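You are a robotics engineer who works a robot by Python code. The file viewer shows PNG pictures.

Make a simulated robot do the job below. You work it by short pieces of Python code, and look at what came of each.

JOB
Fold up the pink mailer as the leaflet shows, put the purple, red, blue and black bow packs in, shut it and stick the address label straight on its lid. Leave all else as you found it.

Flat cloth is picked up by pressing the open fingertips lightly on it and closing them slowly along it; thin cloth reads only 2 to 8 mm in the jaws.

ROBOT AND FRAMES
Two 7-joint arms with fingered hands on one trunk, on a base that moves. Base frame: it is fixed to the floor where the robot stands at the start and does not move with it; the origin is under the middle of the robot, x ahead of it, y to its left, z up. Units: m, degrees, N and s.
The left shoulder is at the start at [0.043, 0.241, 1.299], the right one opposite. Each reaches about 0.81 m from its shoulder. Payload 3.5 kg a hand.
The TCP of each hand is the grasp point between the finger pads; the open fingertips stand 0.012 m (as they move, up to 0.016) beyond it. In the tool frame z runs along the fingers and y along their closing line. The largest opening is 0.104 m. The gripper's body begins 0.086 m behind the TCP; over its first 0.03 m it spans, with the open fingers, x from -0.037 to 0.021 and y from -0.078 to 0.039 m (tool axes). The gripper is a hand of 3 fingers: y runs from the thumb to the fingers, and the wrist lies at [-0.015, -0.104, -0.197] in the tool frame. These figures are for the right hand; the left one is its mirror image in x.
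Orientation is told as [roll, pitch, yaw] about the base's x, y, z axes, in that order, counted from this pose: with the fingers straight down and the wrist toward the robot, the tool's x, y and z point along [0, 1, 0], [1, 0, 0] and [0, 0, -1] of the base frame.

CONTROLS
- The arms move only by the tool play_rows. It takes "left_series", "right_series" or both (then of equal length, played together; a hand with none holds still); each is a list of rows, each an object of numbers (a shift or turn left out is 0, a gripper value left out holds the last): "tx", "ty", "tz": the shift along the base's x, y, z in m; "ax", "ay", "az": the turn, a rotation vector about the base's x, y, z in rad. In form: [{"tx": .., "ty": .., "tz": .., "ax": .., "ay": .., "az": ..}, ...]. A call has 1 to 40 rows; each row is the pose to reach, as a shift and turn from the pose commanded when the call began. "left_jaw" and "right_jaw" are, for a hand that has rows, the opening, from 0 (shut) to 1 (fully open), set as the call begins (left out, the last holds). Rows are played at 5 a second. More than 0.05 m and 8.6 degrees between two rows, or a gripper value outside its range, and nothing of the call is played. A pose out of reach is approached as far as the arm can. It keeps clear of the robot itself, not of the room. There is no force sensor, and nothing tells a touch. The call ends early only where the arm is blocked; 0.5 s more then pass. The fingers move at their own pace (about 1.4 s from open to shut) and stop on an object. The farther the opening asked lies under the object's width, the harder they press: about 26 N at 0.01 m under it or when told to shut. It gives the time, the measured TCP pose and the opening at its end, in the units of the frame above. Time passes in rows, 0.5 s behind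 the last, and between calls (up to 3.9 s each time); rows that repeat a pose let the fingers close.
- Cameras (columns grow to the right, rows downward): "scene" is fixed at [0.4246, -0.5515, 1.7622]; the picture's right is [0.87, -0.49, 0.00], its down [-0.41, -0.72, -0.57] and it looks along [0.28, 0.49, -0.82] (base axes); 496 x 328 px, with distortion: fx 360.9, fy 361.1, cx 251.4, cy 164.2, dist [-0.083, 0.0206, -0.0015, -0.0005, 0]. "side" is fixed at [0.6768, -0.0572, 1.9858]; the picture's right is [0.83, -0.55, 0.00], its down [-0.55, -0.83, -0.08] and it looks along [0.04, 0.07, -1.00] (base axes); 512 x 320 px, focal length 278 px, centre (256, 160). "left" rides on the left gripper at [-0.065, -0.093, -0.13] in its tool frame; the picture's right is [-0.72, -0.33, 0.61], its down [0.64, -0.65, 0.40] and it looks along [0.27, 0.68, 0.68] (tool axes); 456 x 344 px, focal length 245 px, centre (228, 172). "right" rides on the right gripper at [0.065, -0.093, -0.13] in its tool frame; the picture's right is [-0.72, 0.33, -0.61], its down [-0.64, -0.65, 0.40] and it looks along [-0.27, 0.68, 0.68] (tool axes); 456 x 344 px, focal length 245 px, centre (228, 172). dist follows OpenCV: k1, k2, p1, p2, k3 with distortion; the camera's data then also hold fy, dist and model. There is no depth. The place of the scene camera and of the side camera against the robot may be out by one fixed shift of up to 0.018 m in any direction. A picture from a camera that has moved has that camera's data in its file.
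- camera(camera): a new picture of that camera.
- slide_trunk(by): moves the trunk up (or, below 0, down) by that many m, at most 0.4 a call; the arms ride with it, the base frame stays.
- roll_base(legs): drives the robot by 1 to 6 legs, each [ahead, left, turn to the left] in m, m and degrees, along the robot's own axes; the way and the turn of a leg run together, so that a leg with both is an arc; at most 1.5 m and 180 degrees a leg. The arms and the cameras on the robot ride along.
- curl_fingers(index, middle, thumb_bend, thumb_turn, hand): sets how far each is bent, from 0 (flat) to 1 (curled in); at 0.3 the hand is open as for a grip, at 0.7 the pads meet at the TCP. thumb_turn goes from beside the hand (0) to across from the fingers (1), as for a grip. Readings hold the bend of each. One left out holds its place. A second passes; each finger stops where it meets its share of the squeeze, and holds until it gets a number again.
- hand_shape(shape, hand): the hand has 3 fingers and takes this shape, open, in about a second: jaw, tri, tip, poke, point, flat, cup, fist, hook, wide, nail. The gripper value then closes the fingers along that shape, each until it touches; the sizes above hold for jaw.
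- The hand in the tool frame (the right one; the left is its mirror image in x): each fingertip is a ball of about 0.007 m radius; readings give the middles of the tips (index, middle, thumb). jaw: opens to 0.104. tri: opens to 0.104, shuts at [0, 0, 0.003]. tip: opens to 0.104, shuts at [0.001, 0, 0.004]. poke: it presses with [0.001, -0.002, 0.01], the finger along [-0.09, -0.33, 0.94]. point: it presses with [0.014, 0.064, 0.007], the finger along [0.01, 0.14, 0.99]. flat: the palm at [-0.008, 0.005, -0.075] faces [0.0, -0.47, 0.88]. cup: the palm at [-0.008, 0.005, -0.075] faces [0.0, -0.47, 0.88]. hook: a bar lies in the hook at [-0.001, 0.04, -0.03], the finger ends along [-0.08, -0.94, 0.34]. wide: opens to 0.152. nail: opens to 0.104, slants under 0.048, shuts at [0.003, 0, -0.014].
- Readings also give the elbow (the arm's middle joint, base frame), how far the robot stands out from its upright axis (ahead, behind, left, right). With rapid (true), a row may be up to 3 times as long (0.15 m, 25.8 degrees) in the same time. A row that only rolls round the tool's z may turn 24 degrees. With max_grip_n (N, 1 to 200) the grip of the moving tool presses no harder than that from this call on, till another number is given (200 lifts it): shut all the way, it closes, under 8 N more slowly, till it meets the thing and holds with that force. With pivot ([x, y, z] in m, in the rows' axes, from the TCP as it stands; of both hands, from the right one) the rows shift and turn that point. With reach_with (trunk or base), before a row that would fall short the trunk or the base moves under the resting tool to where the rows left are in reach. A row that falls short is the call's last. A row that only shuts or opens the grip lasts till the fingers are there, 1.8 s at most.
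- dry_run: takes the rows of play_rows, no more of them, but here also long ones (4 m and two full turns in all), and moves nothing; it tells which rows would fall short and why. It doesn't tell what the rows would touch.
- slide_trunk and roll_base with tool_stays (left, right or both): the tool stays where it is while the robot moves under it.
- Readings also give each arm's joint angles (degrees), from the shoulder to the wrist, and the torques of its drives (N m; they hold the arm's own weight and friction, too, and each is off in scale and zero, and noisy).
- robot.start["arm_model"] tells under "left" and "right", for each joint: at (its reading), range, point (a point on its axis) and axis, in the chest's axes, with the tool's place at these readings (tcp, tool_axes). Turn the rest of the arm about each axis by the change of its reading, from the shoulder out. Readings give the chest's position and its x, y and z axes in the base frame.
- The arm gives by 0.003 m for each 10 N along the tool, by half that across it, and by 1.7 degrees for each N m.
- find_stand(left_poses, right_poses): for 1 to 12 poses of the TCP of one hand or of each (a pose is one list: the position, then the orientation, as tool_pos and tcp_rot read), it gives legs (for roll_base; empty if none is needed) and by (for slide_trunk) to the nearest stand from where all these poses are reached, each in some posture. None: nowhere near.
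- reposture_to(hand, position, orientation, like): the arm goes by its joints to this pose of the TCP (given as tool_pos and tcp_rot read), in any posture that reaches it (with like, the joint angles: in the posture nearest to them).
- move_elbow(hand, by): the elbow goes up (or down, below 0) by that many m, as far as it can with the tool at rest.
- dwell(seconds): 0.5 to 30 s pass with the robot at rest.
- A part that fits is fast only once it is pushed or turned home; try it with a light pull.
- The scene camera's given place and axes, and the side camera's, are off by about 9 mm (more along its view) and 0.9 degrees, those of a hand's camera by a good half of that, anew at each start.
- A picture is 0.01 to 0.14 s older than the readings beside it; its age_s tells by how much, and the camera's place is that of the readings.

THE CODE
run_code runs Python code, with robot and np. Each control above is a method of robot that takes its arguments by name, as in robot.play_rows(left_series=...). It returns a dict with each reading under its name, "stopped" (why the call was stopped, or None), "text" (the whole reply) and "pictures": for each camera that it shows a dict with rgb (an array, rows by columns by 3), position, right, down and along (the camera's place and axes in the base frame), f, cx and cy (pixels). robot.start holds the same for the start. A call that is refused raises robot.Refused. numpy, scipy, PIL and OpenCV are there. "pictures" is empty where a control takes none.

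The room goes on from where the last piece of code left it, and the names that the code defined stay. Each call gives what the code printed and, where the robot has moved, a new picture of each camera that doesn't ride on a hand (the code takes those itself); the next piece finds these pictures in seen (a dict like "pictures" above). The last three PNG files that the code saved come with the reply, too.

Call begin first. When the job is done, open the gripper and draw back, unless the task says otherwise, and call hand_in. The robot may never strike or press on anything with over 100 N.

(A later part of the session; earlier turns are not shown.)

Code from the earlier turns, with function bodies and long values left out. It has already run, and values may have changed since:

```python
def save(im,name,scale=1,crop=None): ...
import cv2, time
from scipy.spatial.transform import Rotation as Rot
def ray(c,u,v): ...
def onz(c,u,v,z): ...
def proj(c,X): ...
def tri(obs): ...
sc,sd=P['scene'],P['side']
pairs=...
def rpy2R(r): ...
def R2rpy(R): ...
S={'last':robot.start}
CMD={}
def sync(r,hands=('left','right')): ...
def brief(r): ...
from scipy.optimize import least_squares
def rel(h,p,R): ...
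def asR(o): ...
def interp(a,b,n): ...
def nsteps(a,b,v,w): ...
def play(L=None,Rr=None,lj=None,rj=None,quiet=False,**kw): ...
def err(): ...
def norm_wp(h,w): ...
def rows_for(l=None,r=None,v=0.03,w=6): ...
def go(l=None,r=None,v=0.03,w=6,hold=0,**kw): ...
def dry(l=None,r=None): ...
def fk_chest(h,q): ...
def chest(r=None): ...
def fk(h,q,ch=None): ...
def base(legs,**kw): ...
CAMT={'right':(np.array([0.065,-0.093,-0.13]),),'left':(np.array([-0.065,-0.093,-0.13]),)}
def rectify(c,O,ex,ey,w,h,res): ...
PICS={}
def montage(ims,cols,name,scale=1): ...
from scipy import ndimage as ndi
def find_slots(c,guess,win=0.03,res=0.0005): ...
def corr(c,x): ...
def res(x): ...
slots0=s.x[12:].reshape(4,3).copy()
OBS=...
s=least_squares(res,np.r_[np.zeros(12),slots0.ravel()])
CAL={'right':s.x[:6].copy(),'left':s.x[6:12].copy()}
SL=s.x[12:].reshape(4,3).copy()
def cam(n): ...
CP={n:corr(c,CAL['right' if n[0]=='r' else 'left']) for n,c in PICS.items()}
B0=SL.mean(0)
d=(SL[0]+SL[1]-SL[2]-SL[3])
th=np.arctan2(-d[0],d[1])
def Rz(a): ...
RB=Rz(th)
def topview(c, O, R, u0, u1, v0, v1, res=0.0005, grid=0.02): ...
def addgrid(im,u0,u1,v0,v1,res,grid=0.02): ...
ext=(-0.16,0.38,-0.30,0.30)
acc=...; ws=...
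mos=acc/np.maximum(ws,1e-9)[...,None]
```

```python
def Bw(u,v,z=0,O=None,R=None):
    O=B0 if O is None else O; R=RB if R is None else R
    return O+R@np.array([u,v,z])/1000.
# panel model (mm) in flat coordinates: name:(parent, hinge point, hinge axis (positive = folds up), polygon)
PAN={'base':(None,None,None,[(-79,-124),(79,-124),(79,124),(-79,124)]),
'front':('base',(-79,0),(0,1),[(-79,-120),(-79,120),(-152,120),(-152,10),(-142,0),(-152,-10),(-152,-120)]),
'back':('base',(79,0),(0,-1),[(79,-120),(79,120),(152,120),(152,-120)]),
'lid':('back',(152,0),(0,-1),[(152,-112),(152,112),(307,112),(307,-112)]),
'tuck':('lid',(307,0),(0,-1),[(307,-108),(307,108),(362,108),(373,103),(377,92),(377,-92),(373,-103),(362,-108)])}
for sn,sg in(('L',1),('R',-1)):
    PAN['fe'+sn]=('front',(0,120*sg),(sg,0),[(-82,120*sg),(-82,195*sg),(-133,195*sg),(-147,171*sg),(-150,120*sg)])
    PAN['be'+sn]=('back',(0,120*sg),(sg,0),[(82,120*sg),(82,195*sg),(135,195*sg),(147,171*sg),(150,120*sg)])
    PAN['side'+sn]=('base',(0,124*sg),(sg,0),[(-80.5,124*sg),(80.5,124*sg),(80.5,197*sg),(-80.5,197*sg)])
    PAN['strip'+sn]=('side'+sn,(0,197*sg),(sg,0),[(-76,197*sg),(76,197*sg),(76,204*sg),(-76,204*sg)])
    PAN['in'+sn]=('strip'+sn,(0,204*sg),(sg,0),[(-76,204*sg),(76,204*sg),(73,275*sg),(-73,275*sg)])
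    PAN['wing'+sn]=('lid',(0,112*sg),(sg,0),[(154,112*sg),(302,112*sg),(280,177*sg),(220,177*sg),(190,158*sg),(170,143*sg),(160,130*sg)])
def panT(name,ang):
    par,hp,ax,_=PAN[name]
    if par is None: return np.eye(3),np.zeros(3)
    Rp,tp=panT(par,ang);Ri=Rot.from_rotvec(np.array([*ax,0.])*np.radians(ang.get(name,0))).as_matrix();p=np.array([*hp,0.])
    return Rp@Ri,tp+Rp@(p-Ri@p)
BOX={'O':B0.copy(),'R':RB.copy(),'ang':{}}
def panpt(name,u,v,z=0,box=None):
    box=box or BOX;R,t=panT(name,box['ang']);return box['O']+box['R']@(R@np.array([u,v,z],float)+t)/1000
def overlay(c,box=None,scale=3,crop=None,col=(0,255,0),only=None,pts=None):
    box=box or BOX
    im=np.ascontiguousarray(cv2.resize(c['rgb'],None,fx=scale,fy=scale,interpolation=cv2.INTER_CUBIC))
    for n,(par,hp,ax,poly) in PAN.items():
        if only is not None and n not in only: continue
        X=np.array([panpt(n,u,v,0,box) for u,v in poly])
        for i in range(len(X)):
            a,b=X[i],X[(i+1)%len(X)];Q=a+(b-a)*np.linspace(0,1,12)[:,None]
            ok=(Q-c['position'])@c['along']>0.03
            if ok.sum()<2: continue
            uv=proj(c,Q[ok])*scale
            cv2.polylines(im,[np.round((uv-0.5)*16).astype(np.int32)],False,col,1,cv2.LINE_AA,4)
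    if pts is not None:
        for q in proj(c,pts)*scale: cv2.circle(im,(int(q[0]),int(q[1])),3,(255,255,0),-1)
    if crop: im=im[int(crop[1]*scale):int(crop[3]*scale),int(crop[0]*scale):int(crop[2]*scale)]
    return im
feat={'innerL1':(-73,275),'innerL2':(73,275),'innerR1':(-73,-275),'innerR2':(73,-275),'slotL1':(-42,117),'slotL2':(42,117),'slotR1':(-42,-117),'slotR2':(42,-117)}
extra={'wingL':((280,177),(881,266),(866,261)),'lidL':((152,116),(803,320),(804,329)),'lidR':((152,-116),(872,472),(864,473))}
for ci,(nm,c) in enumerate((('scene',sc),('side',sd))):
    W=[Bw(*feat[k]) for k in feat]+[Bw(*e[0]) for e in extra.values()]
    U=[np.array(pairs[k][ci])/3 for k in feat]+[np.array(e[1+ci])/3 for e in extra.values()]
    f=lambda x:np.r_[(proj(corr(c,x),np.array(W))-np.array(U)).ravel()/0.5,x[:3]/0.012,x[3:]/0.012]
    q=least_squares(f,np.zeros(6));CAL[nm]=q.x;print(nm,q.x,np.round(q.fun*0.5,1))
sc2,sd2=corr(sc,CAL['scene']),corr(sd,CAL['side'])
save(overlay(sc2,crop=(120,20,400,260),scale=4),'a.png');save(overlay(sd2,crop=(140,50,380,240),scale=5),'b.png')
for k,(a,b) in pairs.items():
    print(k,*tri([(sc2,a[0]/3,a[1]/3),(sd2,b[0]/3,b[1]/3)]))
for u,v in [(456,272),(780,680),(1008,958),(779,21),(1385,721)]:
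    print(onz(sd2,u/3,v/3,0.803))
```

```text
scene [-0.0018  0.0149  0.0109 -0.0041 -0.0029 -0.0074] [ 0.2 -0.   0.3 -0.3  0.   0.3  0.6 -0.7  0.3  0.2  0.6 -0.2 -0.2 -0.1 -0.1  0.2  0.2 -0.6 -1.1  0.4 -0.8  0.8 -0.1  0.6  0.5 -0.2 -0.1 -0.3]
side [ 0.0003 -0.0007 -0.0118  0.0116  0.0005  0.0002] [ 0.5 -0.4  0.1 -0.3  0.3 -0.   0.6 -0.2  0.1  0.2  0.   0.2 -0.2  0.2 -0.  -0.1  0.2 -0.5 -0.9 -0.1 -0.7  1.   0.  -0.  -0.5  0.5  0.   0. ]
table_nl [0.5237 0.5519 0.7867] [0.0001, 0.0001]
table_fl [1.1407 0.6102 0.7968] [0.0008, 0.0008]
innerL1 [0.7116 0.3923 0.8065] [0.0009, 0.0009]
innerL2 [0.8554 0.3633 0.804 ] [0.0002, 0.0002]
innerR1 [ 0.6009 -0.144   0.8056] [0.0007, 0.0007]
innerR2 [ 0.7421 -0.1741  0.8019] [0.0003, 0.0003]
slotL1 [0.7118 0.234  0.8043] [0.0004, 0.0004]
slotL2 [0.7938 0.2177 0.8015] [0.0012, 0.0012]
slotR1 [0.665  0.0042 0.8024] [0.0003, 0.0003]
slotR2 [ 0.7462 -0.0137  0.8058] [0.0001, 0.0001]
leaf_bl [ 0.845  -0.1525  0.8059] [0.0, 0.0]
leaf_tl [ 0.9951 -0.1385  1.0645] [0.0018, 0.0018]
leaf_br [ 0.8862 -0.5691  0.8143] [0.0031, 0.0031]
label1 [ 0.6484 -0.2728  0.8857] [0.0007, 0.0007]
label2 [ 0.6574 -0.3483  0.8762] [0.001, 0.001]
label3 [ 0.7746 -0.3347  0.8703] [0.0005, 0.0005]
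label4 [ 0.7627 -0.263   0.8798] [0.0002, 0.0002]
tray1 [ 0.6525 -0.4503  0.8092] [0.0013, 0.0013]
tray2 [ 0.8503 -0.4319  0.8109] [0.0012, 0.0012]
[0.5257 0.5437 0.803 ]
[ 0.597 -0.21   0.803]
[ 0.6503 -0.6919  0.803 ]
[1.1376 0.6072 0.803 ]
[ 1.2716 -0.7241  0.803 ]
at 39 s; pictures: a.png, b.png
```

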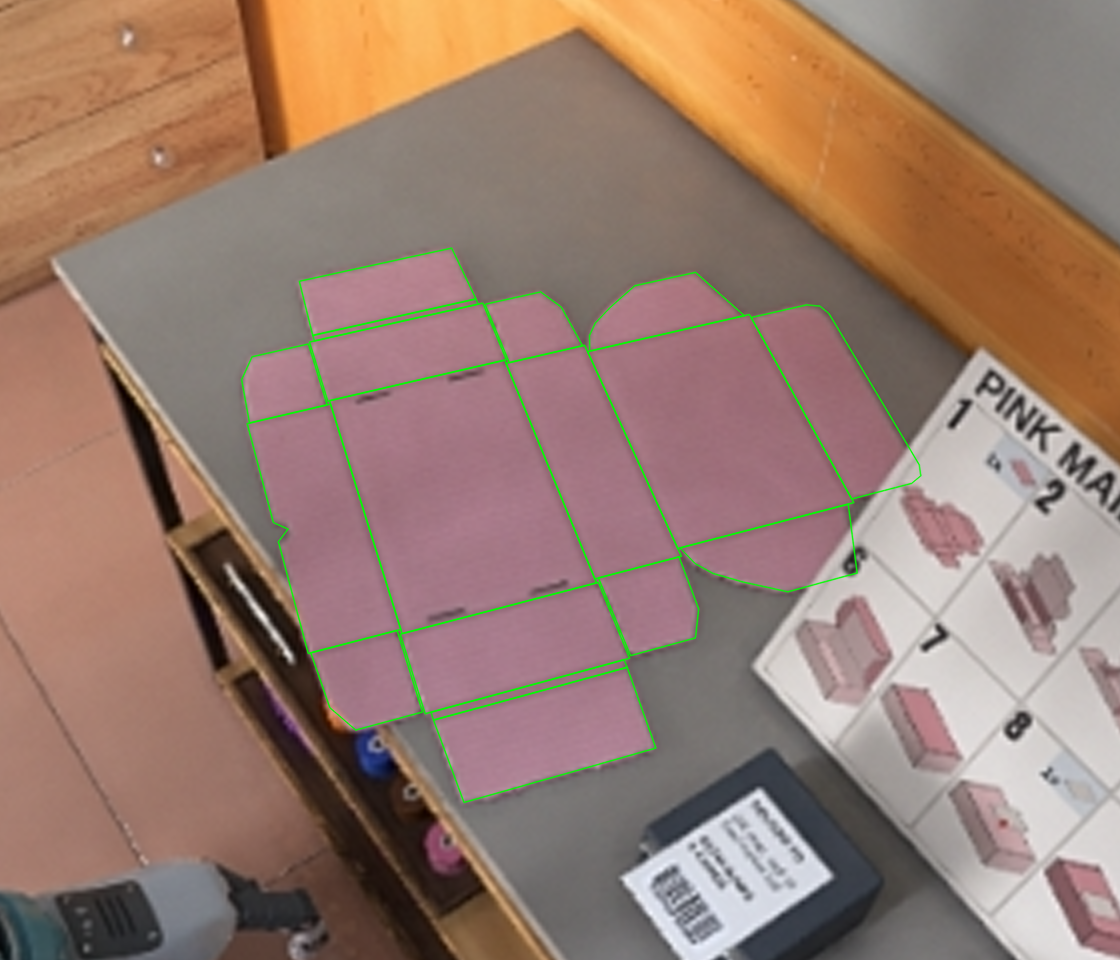

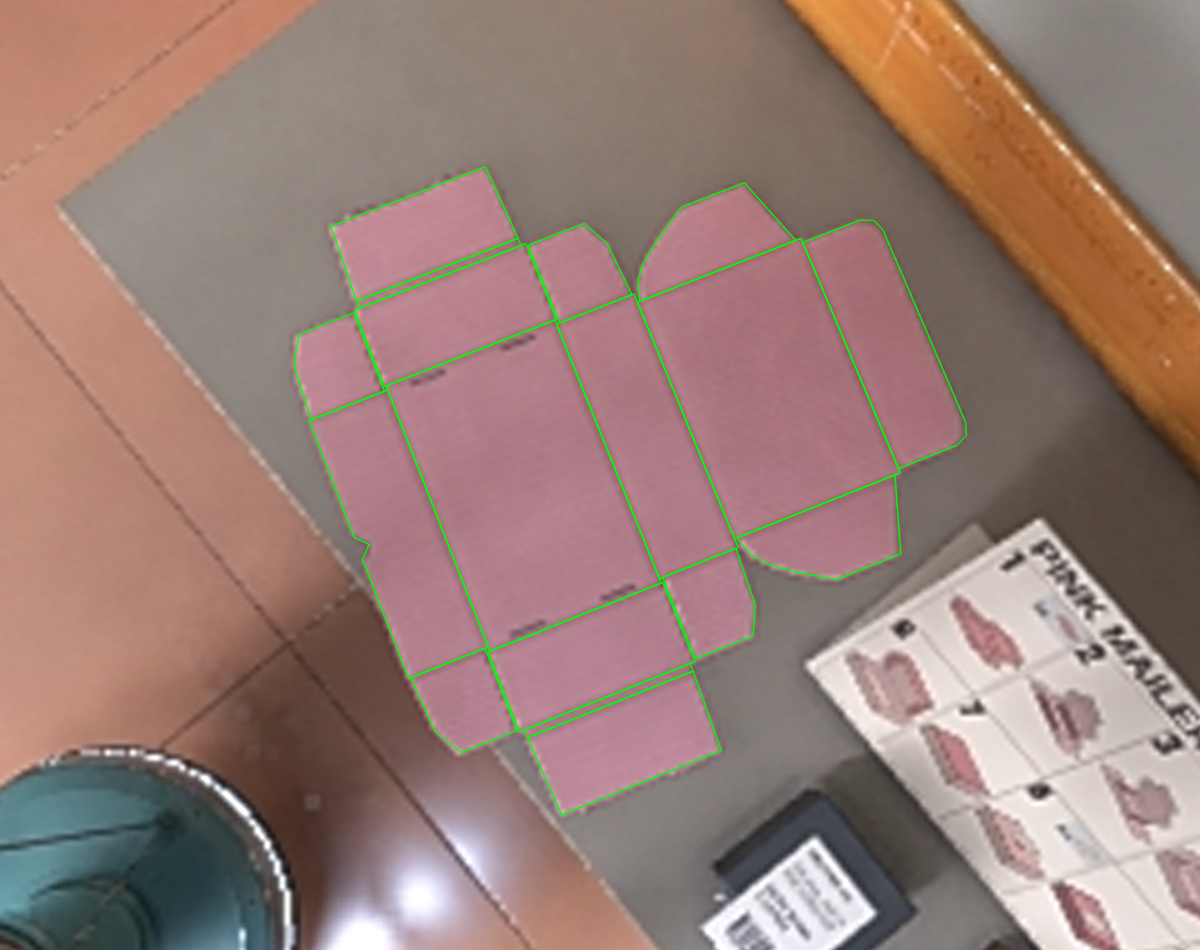

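```python
def shape(sh,h,quiet=True):
    r=robot.hand_shape(shape=sh,hand=h);S['last']=r
    print(h,sh,r[h+'_bend'],r[h+'_fingertips'],r[h+'_finger_gap'],r['stopped']);return r
def curl(h,**k):
    r=robot.curl_fingers(hand=h,**k);S['last']=r
    print(h,k,r[h+'_bend'],r[h+'_fingertips'],r[h+'_finger_gap'],r['stopped']);return r
def jaw(h,val,n=1,**kw):
    r=play(**{('L' if h=='left' else 'Rr'):[CMD[h]]*n,('lj' if h=='left' else 'rj'):val},quiet=True,**kw)
    print(h,'jaw',val,r[h+'_bend'],r[h+'_fingertips'],r[h+'_finger_gap'],r['stopped']);return r
def lookpose(h,target,ori,dist,px=None):
    R=asR(ori);t,Rc=CAMT[h]
    px=px or ((330,150) if h=='left' else (126,150))
    d=Rc@np.array([(px[0]-228)/244.6,(px[1]-172)/244.6,1]);d/=np.linalg.norm(d)
    return (np.array(target)-R@(t+d*dist),R)
pr=np.array([0.68,-0.08,1.02])
lp=lookpose('left',pr+[0,0,0.04],[0,-45,-85],0.27);print(lp[0])
dry(l=lp,r=(pr,[0,0,0]))
```

```text
[0.7579 0.0338 1.0845]
every row is in reach
left fingertips at the last pose, as now bent (base frame): [[0.756, -0.01, 1.124], [0.773, -0.01, 1.124], [0.755, 0.074, 1.042]]
right fingertips at the last pose, as now bent (base frame): [[0.738, -0.073, 1.017], [0.739, -0.09, 1.016], [0.621, -0.08, 1.018]]
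at 39 s; pictures: scene, side
```

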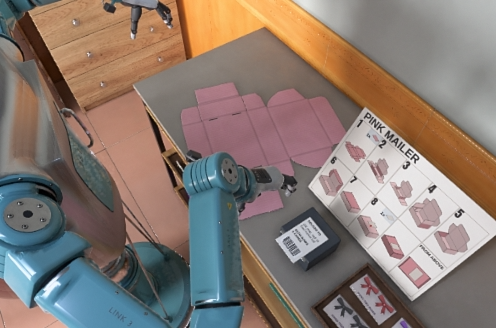

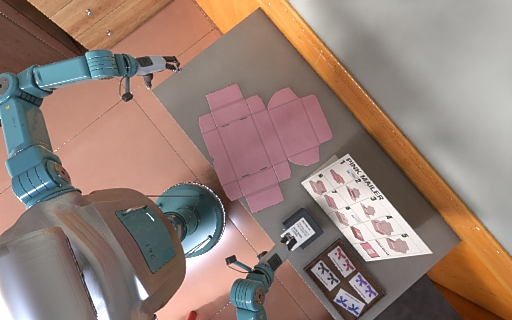

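```python
pr=np.array([0.66,-0.10,1.02])
lp=lookpose('left',pr+[0,0,0.04],[0,-45,-85],0.28)
shape('fist','left')
r=go(l=lp,r=(pr,[0,0,0]))
HS={}
def snap(name):
    c=cam('left');r=S['last'];HS[name]=(c,np.array(r['right_tool_pos']),rpy2R(r['right_tcp_rot']),r['right_fingertips'],r['right_bend'])
def sideview(name,res=0.00035):
    c,p,R,tips,b=HS[name]
    im=rectify(c,p+R@np.array([0,0.13,-0.16]),-R[:,1],R[:,2],0.25,0.20,res).copy()
    for t in tips: cv2.circle(im,(int((0.13-t[1])/res),int((t[2]+0.16)/res)),int(0.007/res),(0,255,0),1)
    cv2.drawMarker(im,(int(0.13/res),int(0.16/res)),(255,0,0));cv2.putText(im,name,(5,20),0,0.7,(255,255,0),2)
    return im
snap('jaw1')
jaw('right',0.0);snap('jaw0')
shape('nail','right');snap('nail1')
jaw('right',0.4);snap('nail.4')
jaw('right',0.0);snap('nail0')
shape('point','right');snap('point')
shape('poke','right');snap('poke')
shape('flat','right');snap('flat')
shape('hook','right');snap('hook')
shape('wide','right');snap('wide')
ks=list(HS)
montage([sideview(k) for k in ks[:4]],2,'a.png');montage([sideview(k) for k in ks[4:8]],2,'b.png');montage([sideview(k) for k in ks[8:]]+[HS['jaw1'][0]['rgb']],2,'c.png')
```

```text
left fist [0.97, 0.96, 0.89, 0.64] [[-0.0048, -0.0062, -0.0526], [0.0104, -0.0075, -0.052], [-0.0213, 0.0212, -0.02]] 0.0001 None
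t=44.0 stopped=None
 left: [0.7366 0.0238 1.0866] [-0.1, -45.2, -85.2] gap 0.0001 q [48.3, 15.8, -26.9, 68.6, 106.3, -69.9, -71.2]
 right: [ 0.6604 -0.0992  1.0216] [0.3, 0.1, 0.2] gap 0.1036 q [62.4, 32.4, -70.9, 118.8, 30.9, -93.9, 73.7]
 err left [-1.3  0.2  0.2] [-0.2  0.1 -0.3] err right [0.4 0.8 1.6] [0.3 0.1 0.2]
right jaw 0.0 [0.7, 0.71, 0.7, 1.0] [[0.0061, 0.0032, 0.0038], [-0.0108, 0.0032, 0.0045], [0.0001, -0.007, 0.003]] 0.0001 None
right nail [0.34, 0.91, 0.34, 0.98] [[0.0012, 0.0502, 0.0046], [-0.0094, -0.0058, -0.0445], [-0.0001, -0.0527, 0.0036]] 0.0946 None
right jaw 0.4 [0.64, 0.93, 0.42, 1.0] [[0.0012, 0.0278, -0.0137], [-0.0087, -0.0037, -0.0487], [0.0011, -0.0268, -0.0146]] 0.0421 None
right jaw 0.0 [0.76, 0.93, 0.51, 1.0] [[0.0036, 0.0031, -0.0134], [-0.0092, -0.004, -0.047], [0.003, -0.0081, -0.0144]] 0.0 None
right point [0.26, 0.96, 1.0, 0.59] [[0.0141, 0.0658, -0.0013], [-0.0085, -0.0074, -0.0521], [0.0179, 0.033, -0.0275]] 0.0 None
right poke [0.68, 0.9, 1.0, 0.94] [[0.0023, 0.006, 0.0044], [-0.0101, -0.0036, -0.0424], [0.0109, 0.0017, -0.039]] 0.0 None
right flat [0.02, 0.05, 0.34, 0.16] [[0.0106, 0.094, -0.0237], [-0.0112, 0.1008, -0.0128], [0.0437, 0.0534, -0.0461]] 0.0962 None
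right hook [0.58, 0.48, 0.73, 0.11] [[0.0082, 0.0341, -0.016], [-0.0106, 0.0414, -0.0096], [0.0518, 0.0476, -0.042]] 0.04 None
right wide [0.17, 0.18, 0.0, 0.77] [[0.0055, 0.0798, -0.0135], [-0.0111, 0.0787, -0.0126], [0.0097, -0.0755, -0.0079]] 0.1289 None
at 59 s; pictures: scene, side, a.png, b.png, c.png
```

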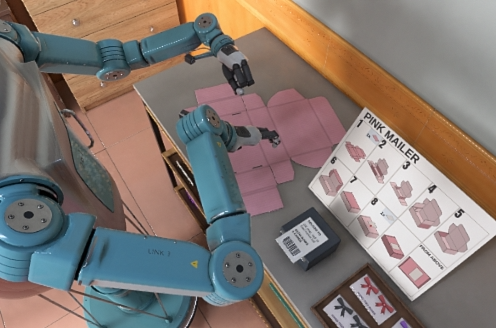

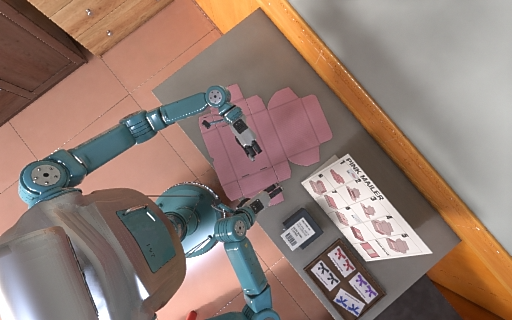

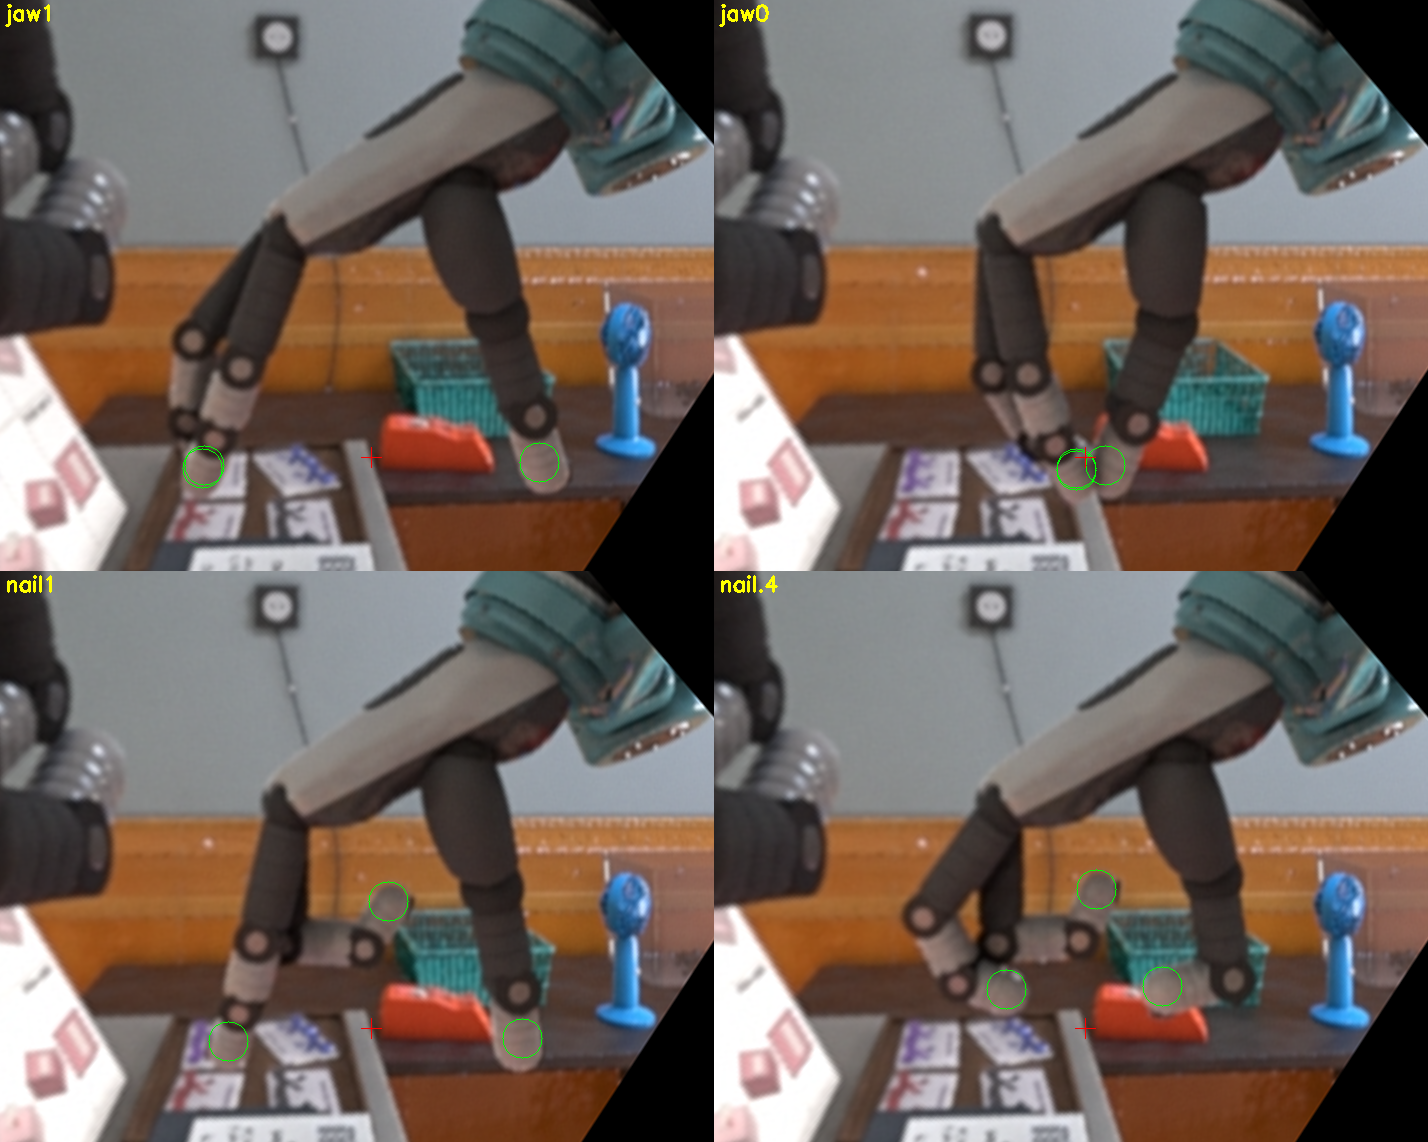

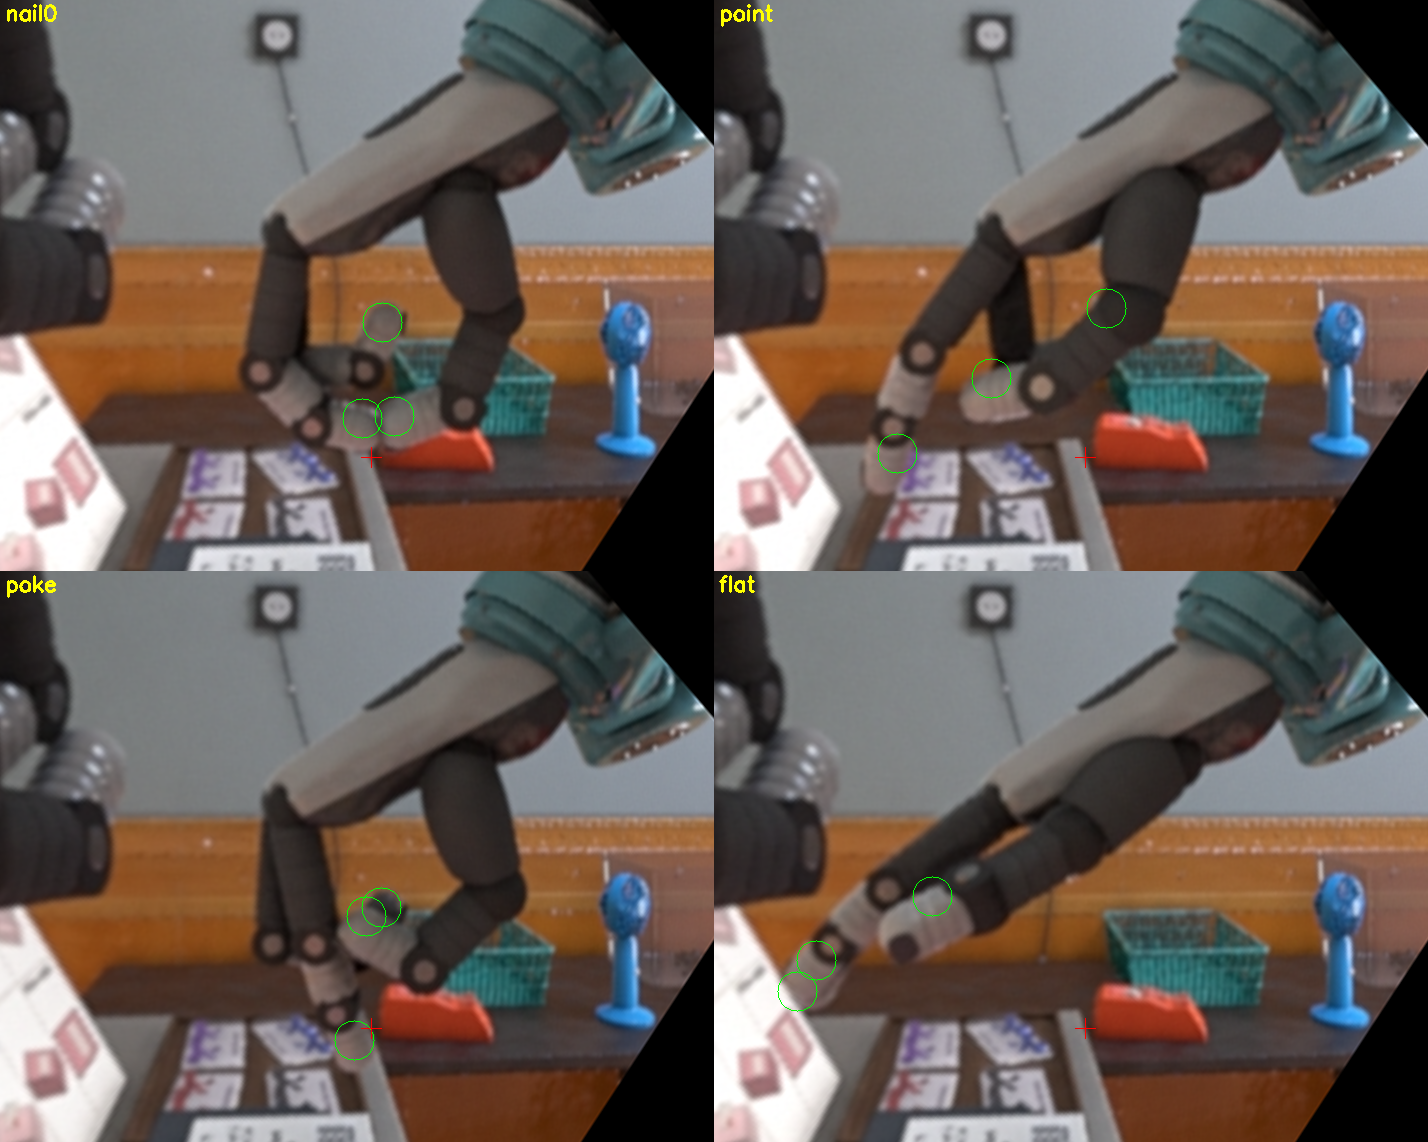

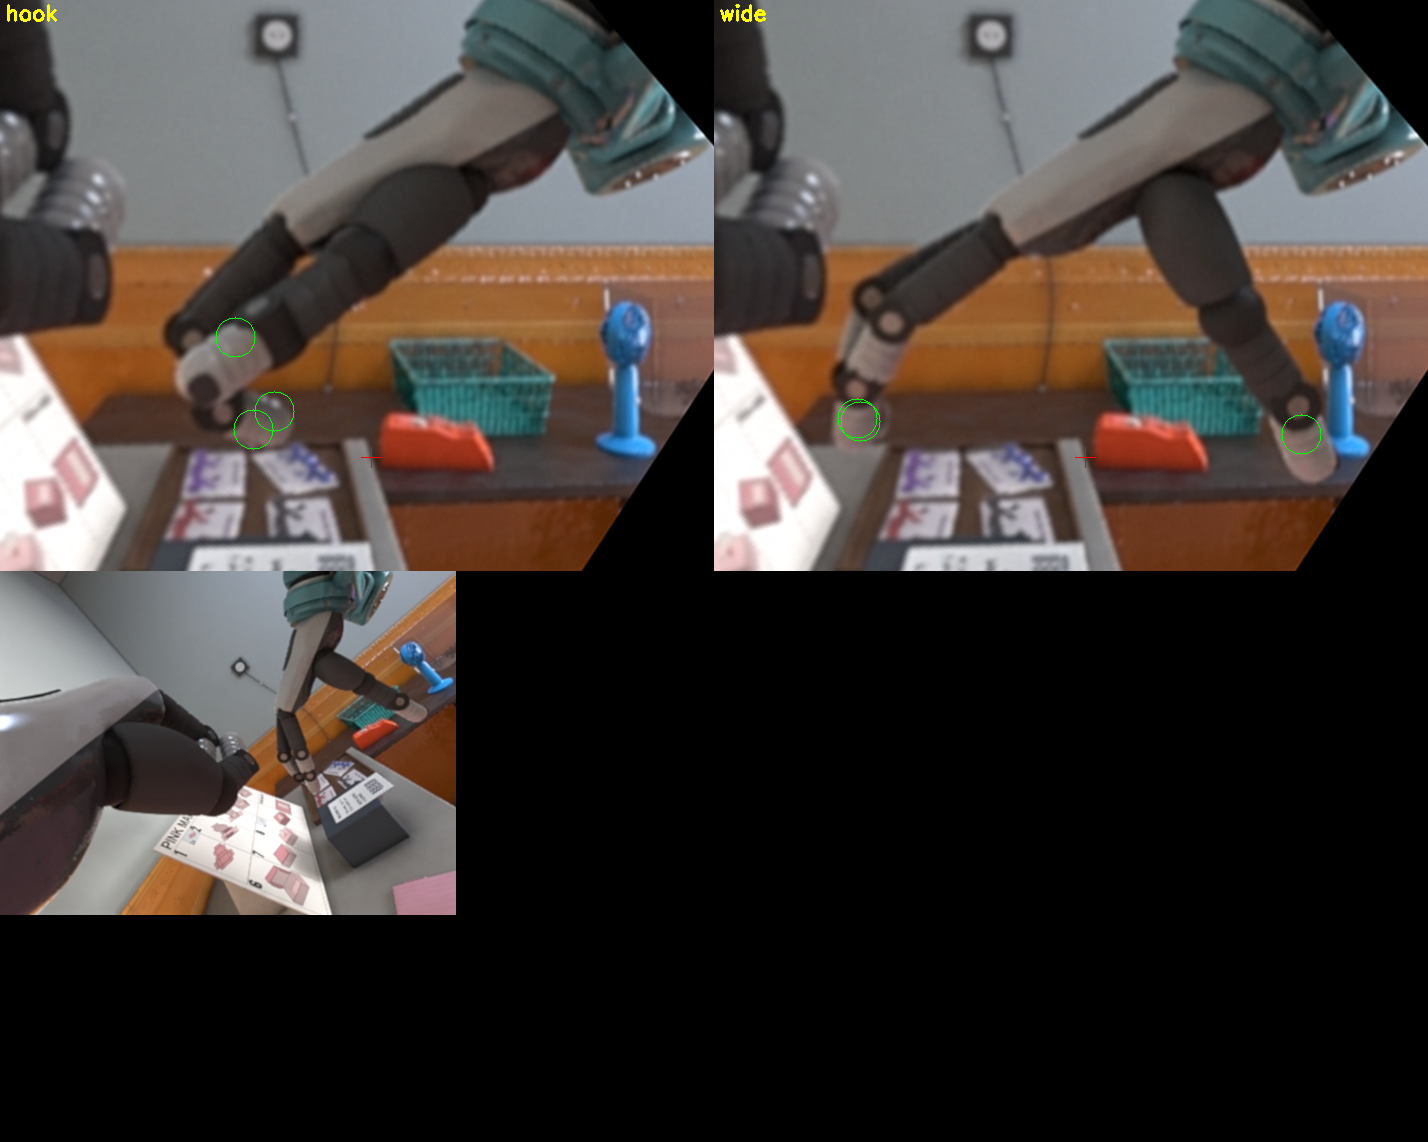

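```python
print('drawers',[onz(sd2,u/3,v/3,0) for u,v in[(300,168),(560,0),(262,186)]],'wall',onz(sd2,660/3,100/3,0))
shape('jaw','right');shape('jaw','left')
r=go(l=([0.62,0.30,1.06],[0,0,-20]),r=([0.62,-0.18,1.06],[0,0,20]),quiet=True)
r=base([[0.04,0.165,6.1]])
r=robot.slide_trunk(by=-0.06);S['last']=r;sync(r);brief(r);print(r['text'])
for h in('left','right'):
    c=cam(h);o=find_slots(c,SL);print(h,{k:np.round((onz(c,*v,SL[0,2])-SL[k])*1000,1) for k,v in o.items()})
```

```text
drawers [array([0.2398, 1.3888, 0.    ]), array([1.0151, 1.4074, 0.    ]), array([0.1375, 1.4007, 0.    ])] wall [1.0825 1.0439 0.    ]
right jaw [0.29, 0.29, 0.34, 0.99] [[0.0058, 0.0594, 0.0028], [-0.0113, 0.0602, 0.0025], [0.0016, -0.0615, 0.0009]] 0.0987 None
left jaw [0.34, 0.37, 0.34, 0.95] [[-0.0067, 0.0533, 0.0047], [0.0114, 0.0505, 0.0043], [-0.0027, -0.0545, 0.0029]] 0.0936 None
t=66.0 stopped=None
 left: [0.6162 0.5094 1.0617] [0.1, -0.1, -13.7] gap 0.0982 q [23.4, 67.4, -17.9, 128.2, 59.9, -71.4, 24.0]
 right: [0.6661 0.0332 1.0607] [-0.1, -0.2, 26.0] gap 0.0967 q [62.6, 57.1, -64.4, 132.9, 48.3, -76.6, 51.9]
[0.2315, 0.1659, 5.9] [0.2544, 0.168, 1.3016]
t=67.3 stopped=None
 left: [0.6158 0.5098 1.0023] [0.3, -0.2, -13.9] gap 0.0982 q [23.2, 71.4, -17.5, 131.1, 60.6, -68.5, 26.7]
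 right: [0.6673 0.0318 1.0014] [-0.1, -0.3, 26.0] gap 0.0967 q [48.4, 52.0, -45.7, 135.9, 45.3, -85.9, 45.4]
time: 67.3
left_tool_pos: [0.6158, 0.5098, 1.0023]
left_tcp_rot: [0.3, -0.2, -13.9]
left_finger_gap: 0.0982
left_shape: jaw
left_bend: [0.32, 0.3, 0.33, 0.97]
left_fingertips: [[-0.0063, 0.0539, 0.004], [0.0113, 0.059, 0.0046], [-0.0002, -0.0586, 0.0011]]
left_joint angles: [23.2, 71.4, -17.5, 131.1, 60.6, -68.5, 26.7]
left_joint torques: [4.94, 7.21, 6.09, 1.3, -0.27, 0.48, -0.02]
left_elbow: [0.2876, 0.6981, 1.1485]
right_tool_pos: [0.6673, 0.0318, 1.0014]
right_tcp_rot: [-0.1, -0.3, 26.0]
right_finger_gap: 0.0967
right_shape: jaw
right_bend: [0.32, 0.3, 0.35, 0.97]
right_fingertips: [[0.0056, 0.0547, 0.004], [-0.0112, 0.0611, 0.0037], [0.0008, -0.0598, 0.0011]]
right_joint angles: [48.4, 52.0, -45.7, 135.9, 45.3, -85.9, 45.4]
right_joint torques: [9.45, 3.97, 5.01, 1.87, -0.36, 0.51, 0.09]
right_elbow: [0.4894, -0.2758, 1.105]
trunk travel left (down, up): [-0.335, 0.419]
robot x, y, heading: [0.2315, 0.1662, 5.9]
stands out: [0.497, 0.24, 0.599, 0.538]
chest position: [0.2672, 0.1696, 1.2404]
chest axes: [[0.9892, 0.107, -0.1007], [-0.1076, 0.9942, 0.0], [0.1001, 0.0108, 0.9949]]
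left {0: array([ 0.8, -0.1,  0. ]), 1: array([ 1.6, -0.7, -0. ])}
right {0: array([-0.9, -0.3,  0. ]), 1: array([ 0.6, -0.2, -0. ]), 2: array([-0.1, -0.6,  0. ]), 3: array([ 0.2, -0.8, -0. ])}
at 67 s; pictures: scene, side
```

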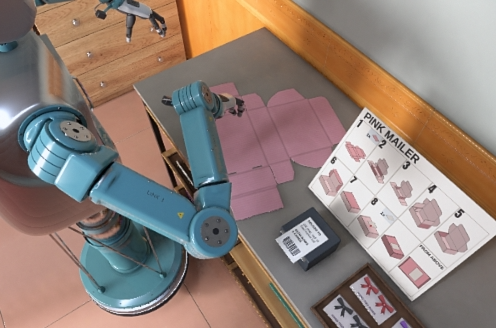

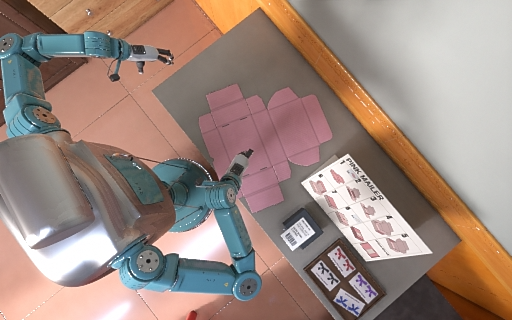

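```python
shape('poke','right');shape('poke','left')
def tipw(h,k=0,r=None):
    r=r or S['last'];return np.array(r[h+'_tool_pos'])+rpy2R(r[h+'_tcp_rot'])@np.array(r[h+'_fingertips'][k])
def tv(h,k=0): return np.array(S['last'][h+'_fingertips'][k])
def tp(pt,ori,vec): R=asR(ori);return (np.array(pt)-R@np.array(vec),R)
r=go(l=tp(Bw(0,95,50),[0,0,-45],tv('left')),r=tp(Bw(0,-95,50),[0,0,20],tv('right')),hold=3)
tl,tr=tv('left'),tv('right');print(tl,tr)
for z in [14,11,9,8,7,6,5,4]:
    r=go(l=tp(Bw(0,95,z),[0,0,-45],tl),r=tp(Bw(0,-95,z),[0,0,20],tr),v=0.01,hold=1,quiet=True)
    print(z,r['stopped'])
    for h in('left','right'): print('  ',h,round((r[h+'_tool_pos'][2]-CMD[h][0][2])*1000,1),r[h+'_fingertips'][0],round((tipw(h)[2]-B0[2])*1000,1),r[h+'_joint torques'])
```

```text
right poke [0.69, 0.9, 1.0, 0.94] [[0.0016, 0.0052, 0.0038], [-0.0092, -0.0043, -0.0419], [0.0106, 0.0022, -0.0394]] 0.0001 None
left poke [0.67, 0.91, 1.0, 0.95] [[-0.0012, 0.0067, 0.0054], [0.0093, -0.0029, -0.0439], [-0.0095, 0.0027, -0.0393]] 0.0 None
t=75.7 stopped=None
 left: [0.7459 0.2079 0.8586] [-0.1, 0.2, -44.9] gap 0.0 q [48.3, 12.1, -54.5, 82.9, 40.8, -63.1, -0.3]
 right: [0.709  0.0175 0.8555] [0.1, 0.4, 20.5] gap 0.0001 q [34.4, 48.0, -51.9, 115.7, 27.1, -65.3, 43.5]
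 err left [ 1.4 -0.5 -1. ] [0.1 0.2 0.1] err right [-0.6  2.6 -1.6] [-0.   0.4  0.5]
[-0.0022  0.0001  0.0034] [0.0018 0.0006 0.0029]
14 None
   left -1.2 [-0.0022, 0.0001, 0.0034] 12.8 [9.78, -2.39, 4.42, 4.79, -0.01, 0.41, 0.05]
   right -1.5 [0.0018, 0.0006, 0.0029] 12.5 [9.19, 4.95, 5.08, 4.22, -0.27, 0.73, 0.09]
11 None
   left -1.7 [-0.0022, 0.0001, 0.0034] 9.3 [10.32, -3.14, 4.45, 4.93, 0.04, 0.41, 0.03]
   right -0.4 [0.0018, 0.0006, 0.0029] 10.6 [9.28, 5.23, 5.1, 4.29, -0.23, 0.61, 0.02]
9 None
   left -0.4 [-0.0022, 0.0001, 0.0034] 8.6 [9.82, -3.39, 4.46, 4.74, 0.05, 0.4, 0.02]
   right -0.7 [0.0018, 0.0006, 0.0029] 8.3 [9.09, 4.79, 4.86, 4.08, -0.26, 0.72, 0.01]
8 None
   left -0.1 [-0.0022, 0.0001, 0.0034] 7.9 [10.01, -3.25, 4.39, 4.59, 0.09, 0.43, 0.0]
   right -0.6 [0.0018, 0.0006, 0.0029] 7.4 [9.11, 5.02, 4.82, 4.2, -0.22, 0.62, 0.01]
7 None
   left 0.1 [-0.0022, 0.0001, 0.0034] 7.1 [9.95, -3.3, 4.21, 4.55, 0.06, 0.44, 0.02]
   right 0.2 [0.0018, 0.0006, 0.0029] 7.2 [8.26, 4.88, 4.39, 3.79, -0.06, 0.48, -0.01]
6 None
   left 0.7 [-0.0021, 0.0017, 0.0026] 7.5 [9.1, -2.33, 3.76, 3.73, 0.02, 0.43, -0.02]
   right 0.6 [0.0018, 0.0006, 0.0029] 6.6 [7.47, 5.21, 3.3, 3.46, 0.15, 0.22, -0.02]
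5 None
   left 1.6 [-0.0024, 0.0003, 0.0028] 7.2 [8.75, -2.73, 2.94, 3.36, 0.08, 0.07, -0.01]
   right 1.9 [0.0018, 0.0006, 0.0029] 6.9 [7.29, 4.81, 2.97, 3.0, 0.08, 0.02, -0.03]
4 None
   left 0.7 [-0.0026, -0.0041, 0.0008] 7.3 [8.49, -1.5, 3.5, 3.92, -0.03, 0.02, 0.02]
   right 2.8 [0.0018, 0.0006, 0.0029] 6.8 [5.46, 5.67, 1.99, 2.44, 0.29, -0.12, -0.06]
at 82 s; pictures: scene, side
```

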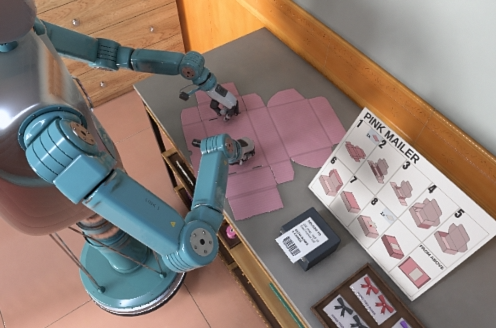

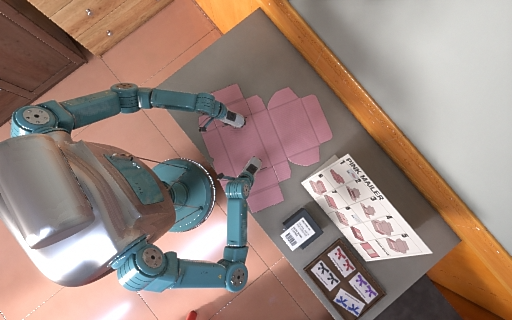

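```python
TH=np.radians(5.8);ZC=0.8042
O1=np.array([0.679,0.212,ZC])
pl0,pr0=CMD['left'][0].copy(),CMD['right'][0].copy();pl0[2]+=0.0005;pr0[2]+=0.0015
L=[];Rr=[]
tl0=tipw('left');tr0=tipw('right')
for t in np.linspace(0,1,25):
    O=B0+(O1-B0)*t;Rt=Rz((TH-th)*t)
    L.append((pl0+(O+Rt@(tl0-B0))-tl0,CMD['left'][1]));Rr.append((pr0+(O+Rt@(tr0-B0))-tr0,CMD['right'][1]))
r=play(L,Rr);print(r['left_fingertips'][0],r['right_fingertips'][0])
r=go(l=(CMD['left'][0]+[0,0.0,0.05],None),r=(CMD['right'][0]+[0,0,0.05],None),v=0.015,quiet=True)
r=go(l=([0.66,0.42,0.98],[0,0,-35]),r=([0.70,0.0,0.98],[0,0,45]),hold=2)
def slotguess(box=None): return np.array([panpt('base',u,v,0,box) for u,v in[(-41.9,116.8),(41.9,116.8),(-41.9,-116.8),(41.9,-116.8)]])
SLU=np.array([(-41.9,116.8),(41.9,116.8),(-41.9,-116.8),(41.9,-116.8)])/1000
BOX['O']=O1.copy();BOX['R']=Rz(TH)
def locate(cs):
    A=[];Bq=[]
    for c in cs:
        for k,v in find_slots(c,slotguess()).items(): A.append(SLU[k]);Bq.append(onz(c,*v,ZC)[:2])
    A=np.array(A);Bq=np.array(Bq)
    if len(A)<2: print('few slots',len(A));return
    a0=np.arctan2(BOX['R'][1,0],BOX['R'][0,0])
    f=lambda x:(A@Rz(x[2])[:2,:2].T+x[:2]-Bq).ravel()
    q=least_squares(f,[*BOX['O'][:2],a0]);BOX['O']=np.array([*q.x[:2],ZC]);BOX['R']=Rz(q.x[2]);print('box',BOX['O'],np.degrees(q.x[2]),len(A),np.round(q.fun*1000,1))
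cl,cr=cam('left'),cam('right');locate([cl,cr])
montage([overlay(cl,scale=2),overlay(cr,scale=2)],2,'a.png')
```

```text
t=87.1 stopped=None
 left: [0.6716 0.307  0.8135] [0.0, -0.2, -44.9] gap 0.0 q [34.3, 32.0, -51.5, 100.6, 43.3, -56.9, -2.7]
 right: [0.6869 0.1174 0.8138] [0.2, 0.3, 19.9] gap 0.0001 q [32.8, 29.8, -58.2, 108.5, 11.7, -71.3, 48.9]
 err left [ 1.4 -0.6  1.4] [-0.1 -0.1  0.1] err right [-1.1  1.6  1.2] [ 0.1  0.4 -0.1]
[-0.0026, 0.0021, 0.0041] [0.0027, 0.0017, 0.0037]
t=90.2 stopped=None
 left: [0.6605 0.4209 0.9793] [0.2, -0.2, -35.1] gap 0.0 q [42.1, 53.0, -36.4, 120.8, 61.9, -72.4, 7.9]
 right: [0.6996 0.0021 0.9792] [0.0, -0.1, 44.8] gap 0.0001 q [45.6, 58.5, -42.7, 122.7, 62.3, -67.6, 13.4]
 err left [ 0.5  0.9 -0.7] [ 0.  -0.3 -0.1] err right [-0.4  2.1 -0.8] [ 0.1 -0.1 -0.2]
few slots 0
at 90 s; pictures: scene, side, a.png
```

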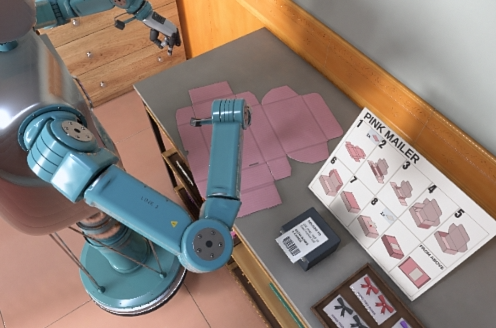

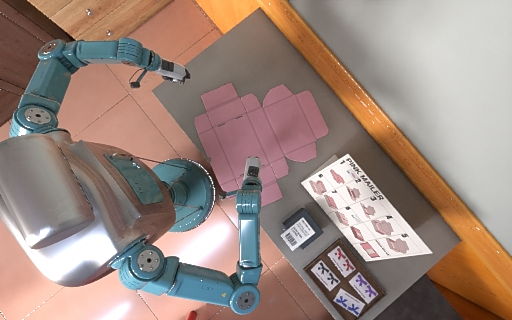

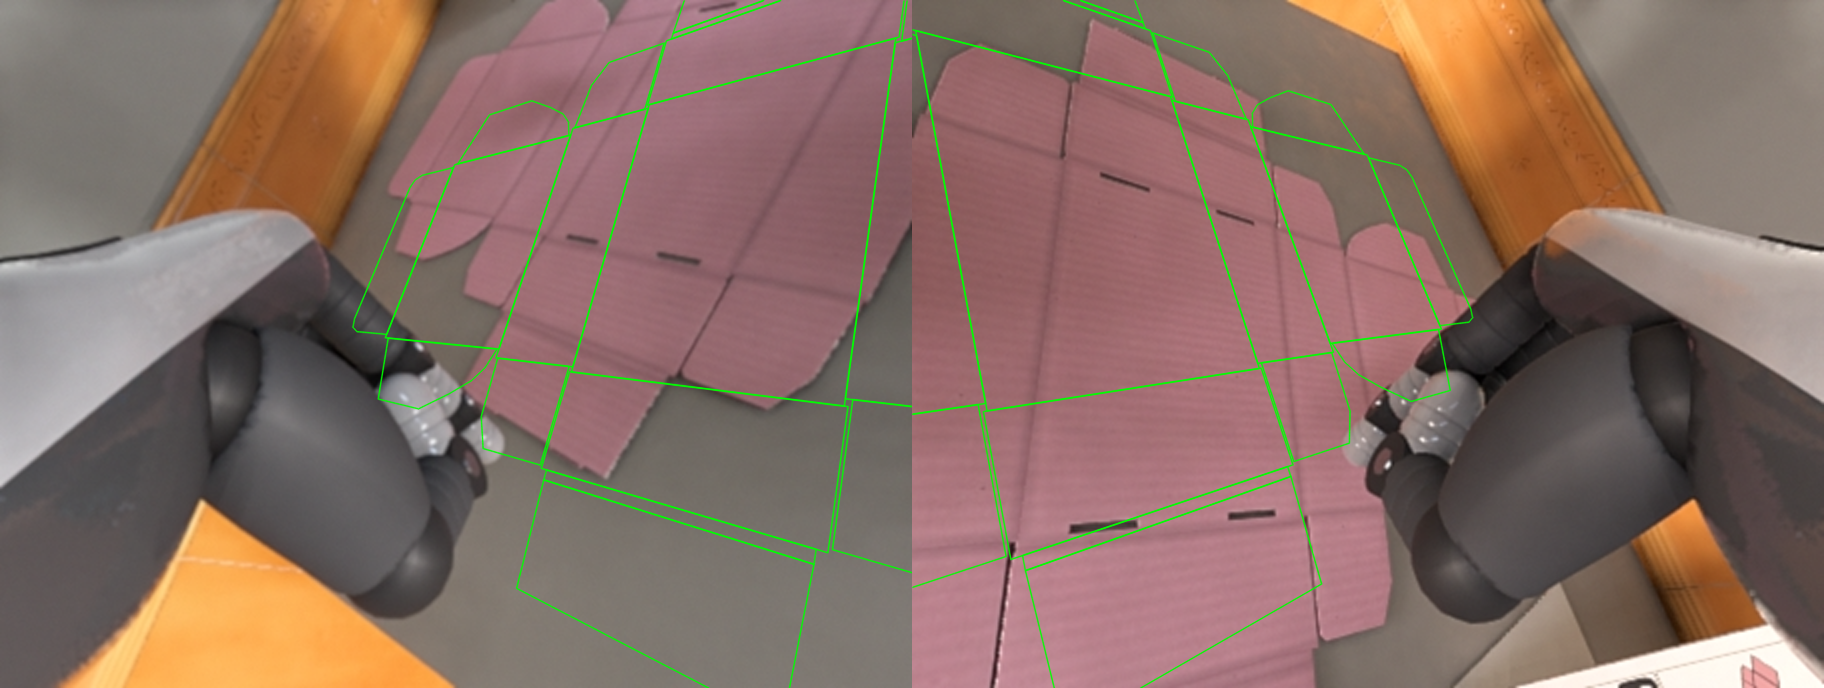

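```python
print([onz(cr,(u-912)/2,v/2,ZC) for u,v in[(1124,182),(1235,217),(1103,526),(1251,515)]])
X=np.array([onz(cr,(u-912)/2,v/2,ZC) for u,v in[(1124,182),(1235,217),(1103,526),(1251,515)]])
d=X[0]+X[1]-X[2]-X[3];BOX['O']=X.mean(0);BOX['R']=Rz(np.arctan2(-d[0],d[1]))
locate([cl,cr])
print(S['last']['left_joint torques'],S['last']['right_joint torques'])
```

```text
[array([0.6964, 0.2427, 0.8042]), array([0.7795, 0.2297, 0.8042]), array([0.6582, 0.0131, 0.8042]), array([ 0.7408, -0.001 ,  0.8042])]
box [0.7195 0.1217 0.8042] -9.524474413032001 6 [-0.5 -1.8 -1.3 -1.4  0.9  1.2  0.6  0.7  0.3  0.7 -0.   0.7]
[7.88, 3.67, 5.73, 2.33, -0.09, 0.38, -0.01] [10.54, 5.57, 5.9, 2.51, -0.08, 0.66, 0.09]
at 90 s; pictures: none, as the robot has not moved
```

```python
def jac(h,r,pt):
    c,C=chest(r);p,R,pts,axs=fk_chest(h,r[h+'_joint angles']);pts=pts@C.T+c;axs=axs@C.T
    return np.cross(axs,pt-pts)
def force(h,r0,r1=None,pt=None):
    r1=r1 or S['last'];pt=tipw(h,0,r1) if pt is None else pt
    J=jac(h,r1,pt);dt=np.array(r1[h+'_joint torques'])-np.array(r0[h+'_joint torques']);w=1/np.array([.4,.4,.3,.25,.08,.08,.05])
    return np.round(-np.linalg.lstsq(J*w[:,None],dt*w,rcond=None)[0],1)
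def Bx(u,v,z=0): return BOX['O']+BOX['R']@np.array([u,v,z])/1000
shape('jaw','left');shape('jaw','right')
r=play([CMD['left']],[CMD['right']],lj=0,rj=0,quiet=True)
r=go(l=[(Bx(0,90,50),[0,0,-40]),(Bx(0,90,16),None)],r=[(Bx(0,-90,50),[0,0,25]),(Bx(0,-90,16),None)],hold=2);r0=r
print(r['left_fingertips'],r['right_fingertips'])
for z in [11,9.5,8]:
    r=go(l=(Bx(0,90,z),None),r=(Bx(0,-90,z),None),hold=1,quiet=True)
    print(z,force('left',r0),force('right',r0),r['left_fingertips'],r['right_fingertips'])
def slide(O1,a1,frac=1.0,step=0.004):
    O0=BOX['O'].copy();a0=np.arctan2(BOX['R'][1,0],BOX['R'][0,0]);L=[];Rr=[]
    n=int(frac*(np.linalg.norm(O1-O0)+0.1*abs(a1-a0))/step)+1
    for t in np.linspace(0,frac,n+1)[1:]:
        O=O0+(O1-O0)*t;Rt=Rz((a1-a0)*t)
        L.append((O+Rt@(CMD['left'][0]-O0),Rt@CMD['left'][1]));Rr.append((O+Rt@(CMD['right'][0]-O0),Rt@CMD['right'][1]))
    r=play(L,Rr);BOX['O']=O;BOX['R']=Rz(a0+(a1-a0)*frac);return r
r=slide(O1,TH,0.35)
print(force('left',r0),force('right',r0),r['left_fingertips'],r['right_fingertips'])
cl,cr=cam('left'),cam('right');cs=cam('side')
montage([overlay(cl,scale=2),overlay(cr,scale=2),overlay(cs,scale=4,crop=(150,50,378,222))],2,'a.png')
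```

```text
left jaw [0.34, 0.36, 0.35, 0.98] [[-0.0056, 0.0538, 0.0037], [0.0112, 0.051, 0.0044], [-0.0011, -0.0556, 0.0035]] 0.0915 None
right jaw [0.34, 0.33, 0.34, 0.98] [[0.0052, 0.0525, 0.0051], [-0.0113, 0.0548, 0.0043], [-0.0001, -0.057, 0.002]] 0.0952 None
t=100.5 stopped=None
 left: [0.7348 0.2105 0.8192] [-0.2, 0.1, -39.8] gap 0.0 q [44.6, 12.7, -57.2, 81.8, 34.8, -58.0, 6.5]
 right: [0.7049 0.0344 0.8181] [0.1, 0.2, 24.9] gap 0.0203 q [30.4, 43.5, -51.5, 110.4, 24.4, -60.1, 37.5]
 err left [ 0.4  0.  -1. ] [-0.1  0.2  0.2] err right [ 0.2  1.5 -2.1] [ 0.   0.2 -0.1]
[[-0.0077, 0.0031, 0.0039], [0.0114, 0.0013, 0.0033], [0.0011, -0.002, 0.0016]] [[0.0056, 0.032, 0.0082], [-0.0105, -0.0077, -0.0008], [0.003, 0.0187, -0.0078]]
11 [-0.7  0.5  1.1] [0.2 0.1 3.6] [[-0.0077, 0.0031, 0.0039], [0.0114, 0.0013, 0.0033], [0.0011, -0.002, 0.0016]] [[0.0052, 0.0308, 0.0077], [-0.0105, -0.0077, -0.0008], [0.003, 0.0187, -0.0078]]
9.5 [-0.3  0.4  2.4] [2.9 1.7 1.5] [[-0.0069, 0.0023, 0.0036], [0.0114, 0.0013, 0.0033], [0.0011, -0.002, 0.0016]] [[0.005, 0.0255, 0.0044], [-0.0111, -0.0058, -0.001], [0.0031, 0.02, -0.0082]]
8 [-0.7  1.2  5.7] [3.9 2.5 4.1] [[-0.0056, 0.0023, 0.0041], [0.0114, 0.0013, 0.0033], [0.0011, -0.002, 0.0016]] [[0.0053, 0.0247, 0.0043], [-0.0107, 0.0006, 0.0037], [0.0009, -0.0007, 0.002]]
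t=105.5 stopped=None
 left: [0.713  0.2418 0.8136] [-0.3, -0.3, -34.8] gap 0.0 q [39.4, 18.4, -55.3, 90.7, 30.0, -59.6, 12.8]
 right: [0.6994 0.0638 0.8136] [-0.1, -0.1, 30.4] gap 0.0 q [31.7, 40.1, -53.9, 108.8, 24.5, -59.1, 33.5]
 err left [ 1.1 -1.3  1.4] [-0.4 -0.1 -0.2] err right [0.6 0.3 1.4] [-0.  -0.1  0. ]
[ 1.2 -1.4  5.4] [ 0.4 -3.5  6.7] [[-0.007, 0.0016, 0.0039], [0.0114, 0.0013, 0.0033], [0.0011, -0.002, 0.0016]] [[0.0066, 0.0043, 0.0026], [-0.0091, 0.0015, 0.0032], [0.0002, -0.0013, 0.0018]]
at 105 s; pictures: scene, side, a.png
```

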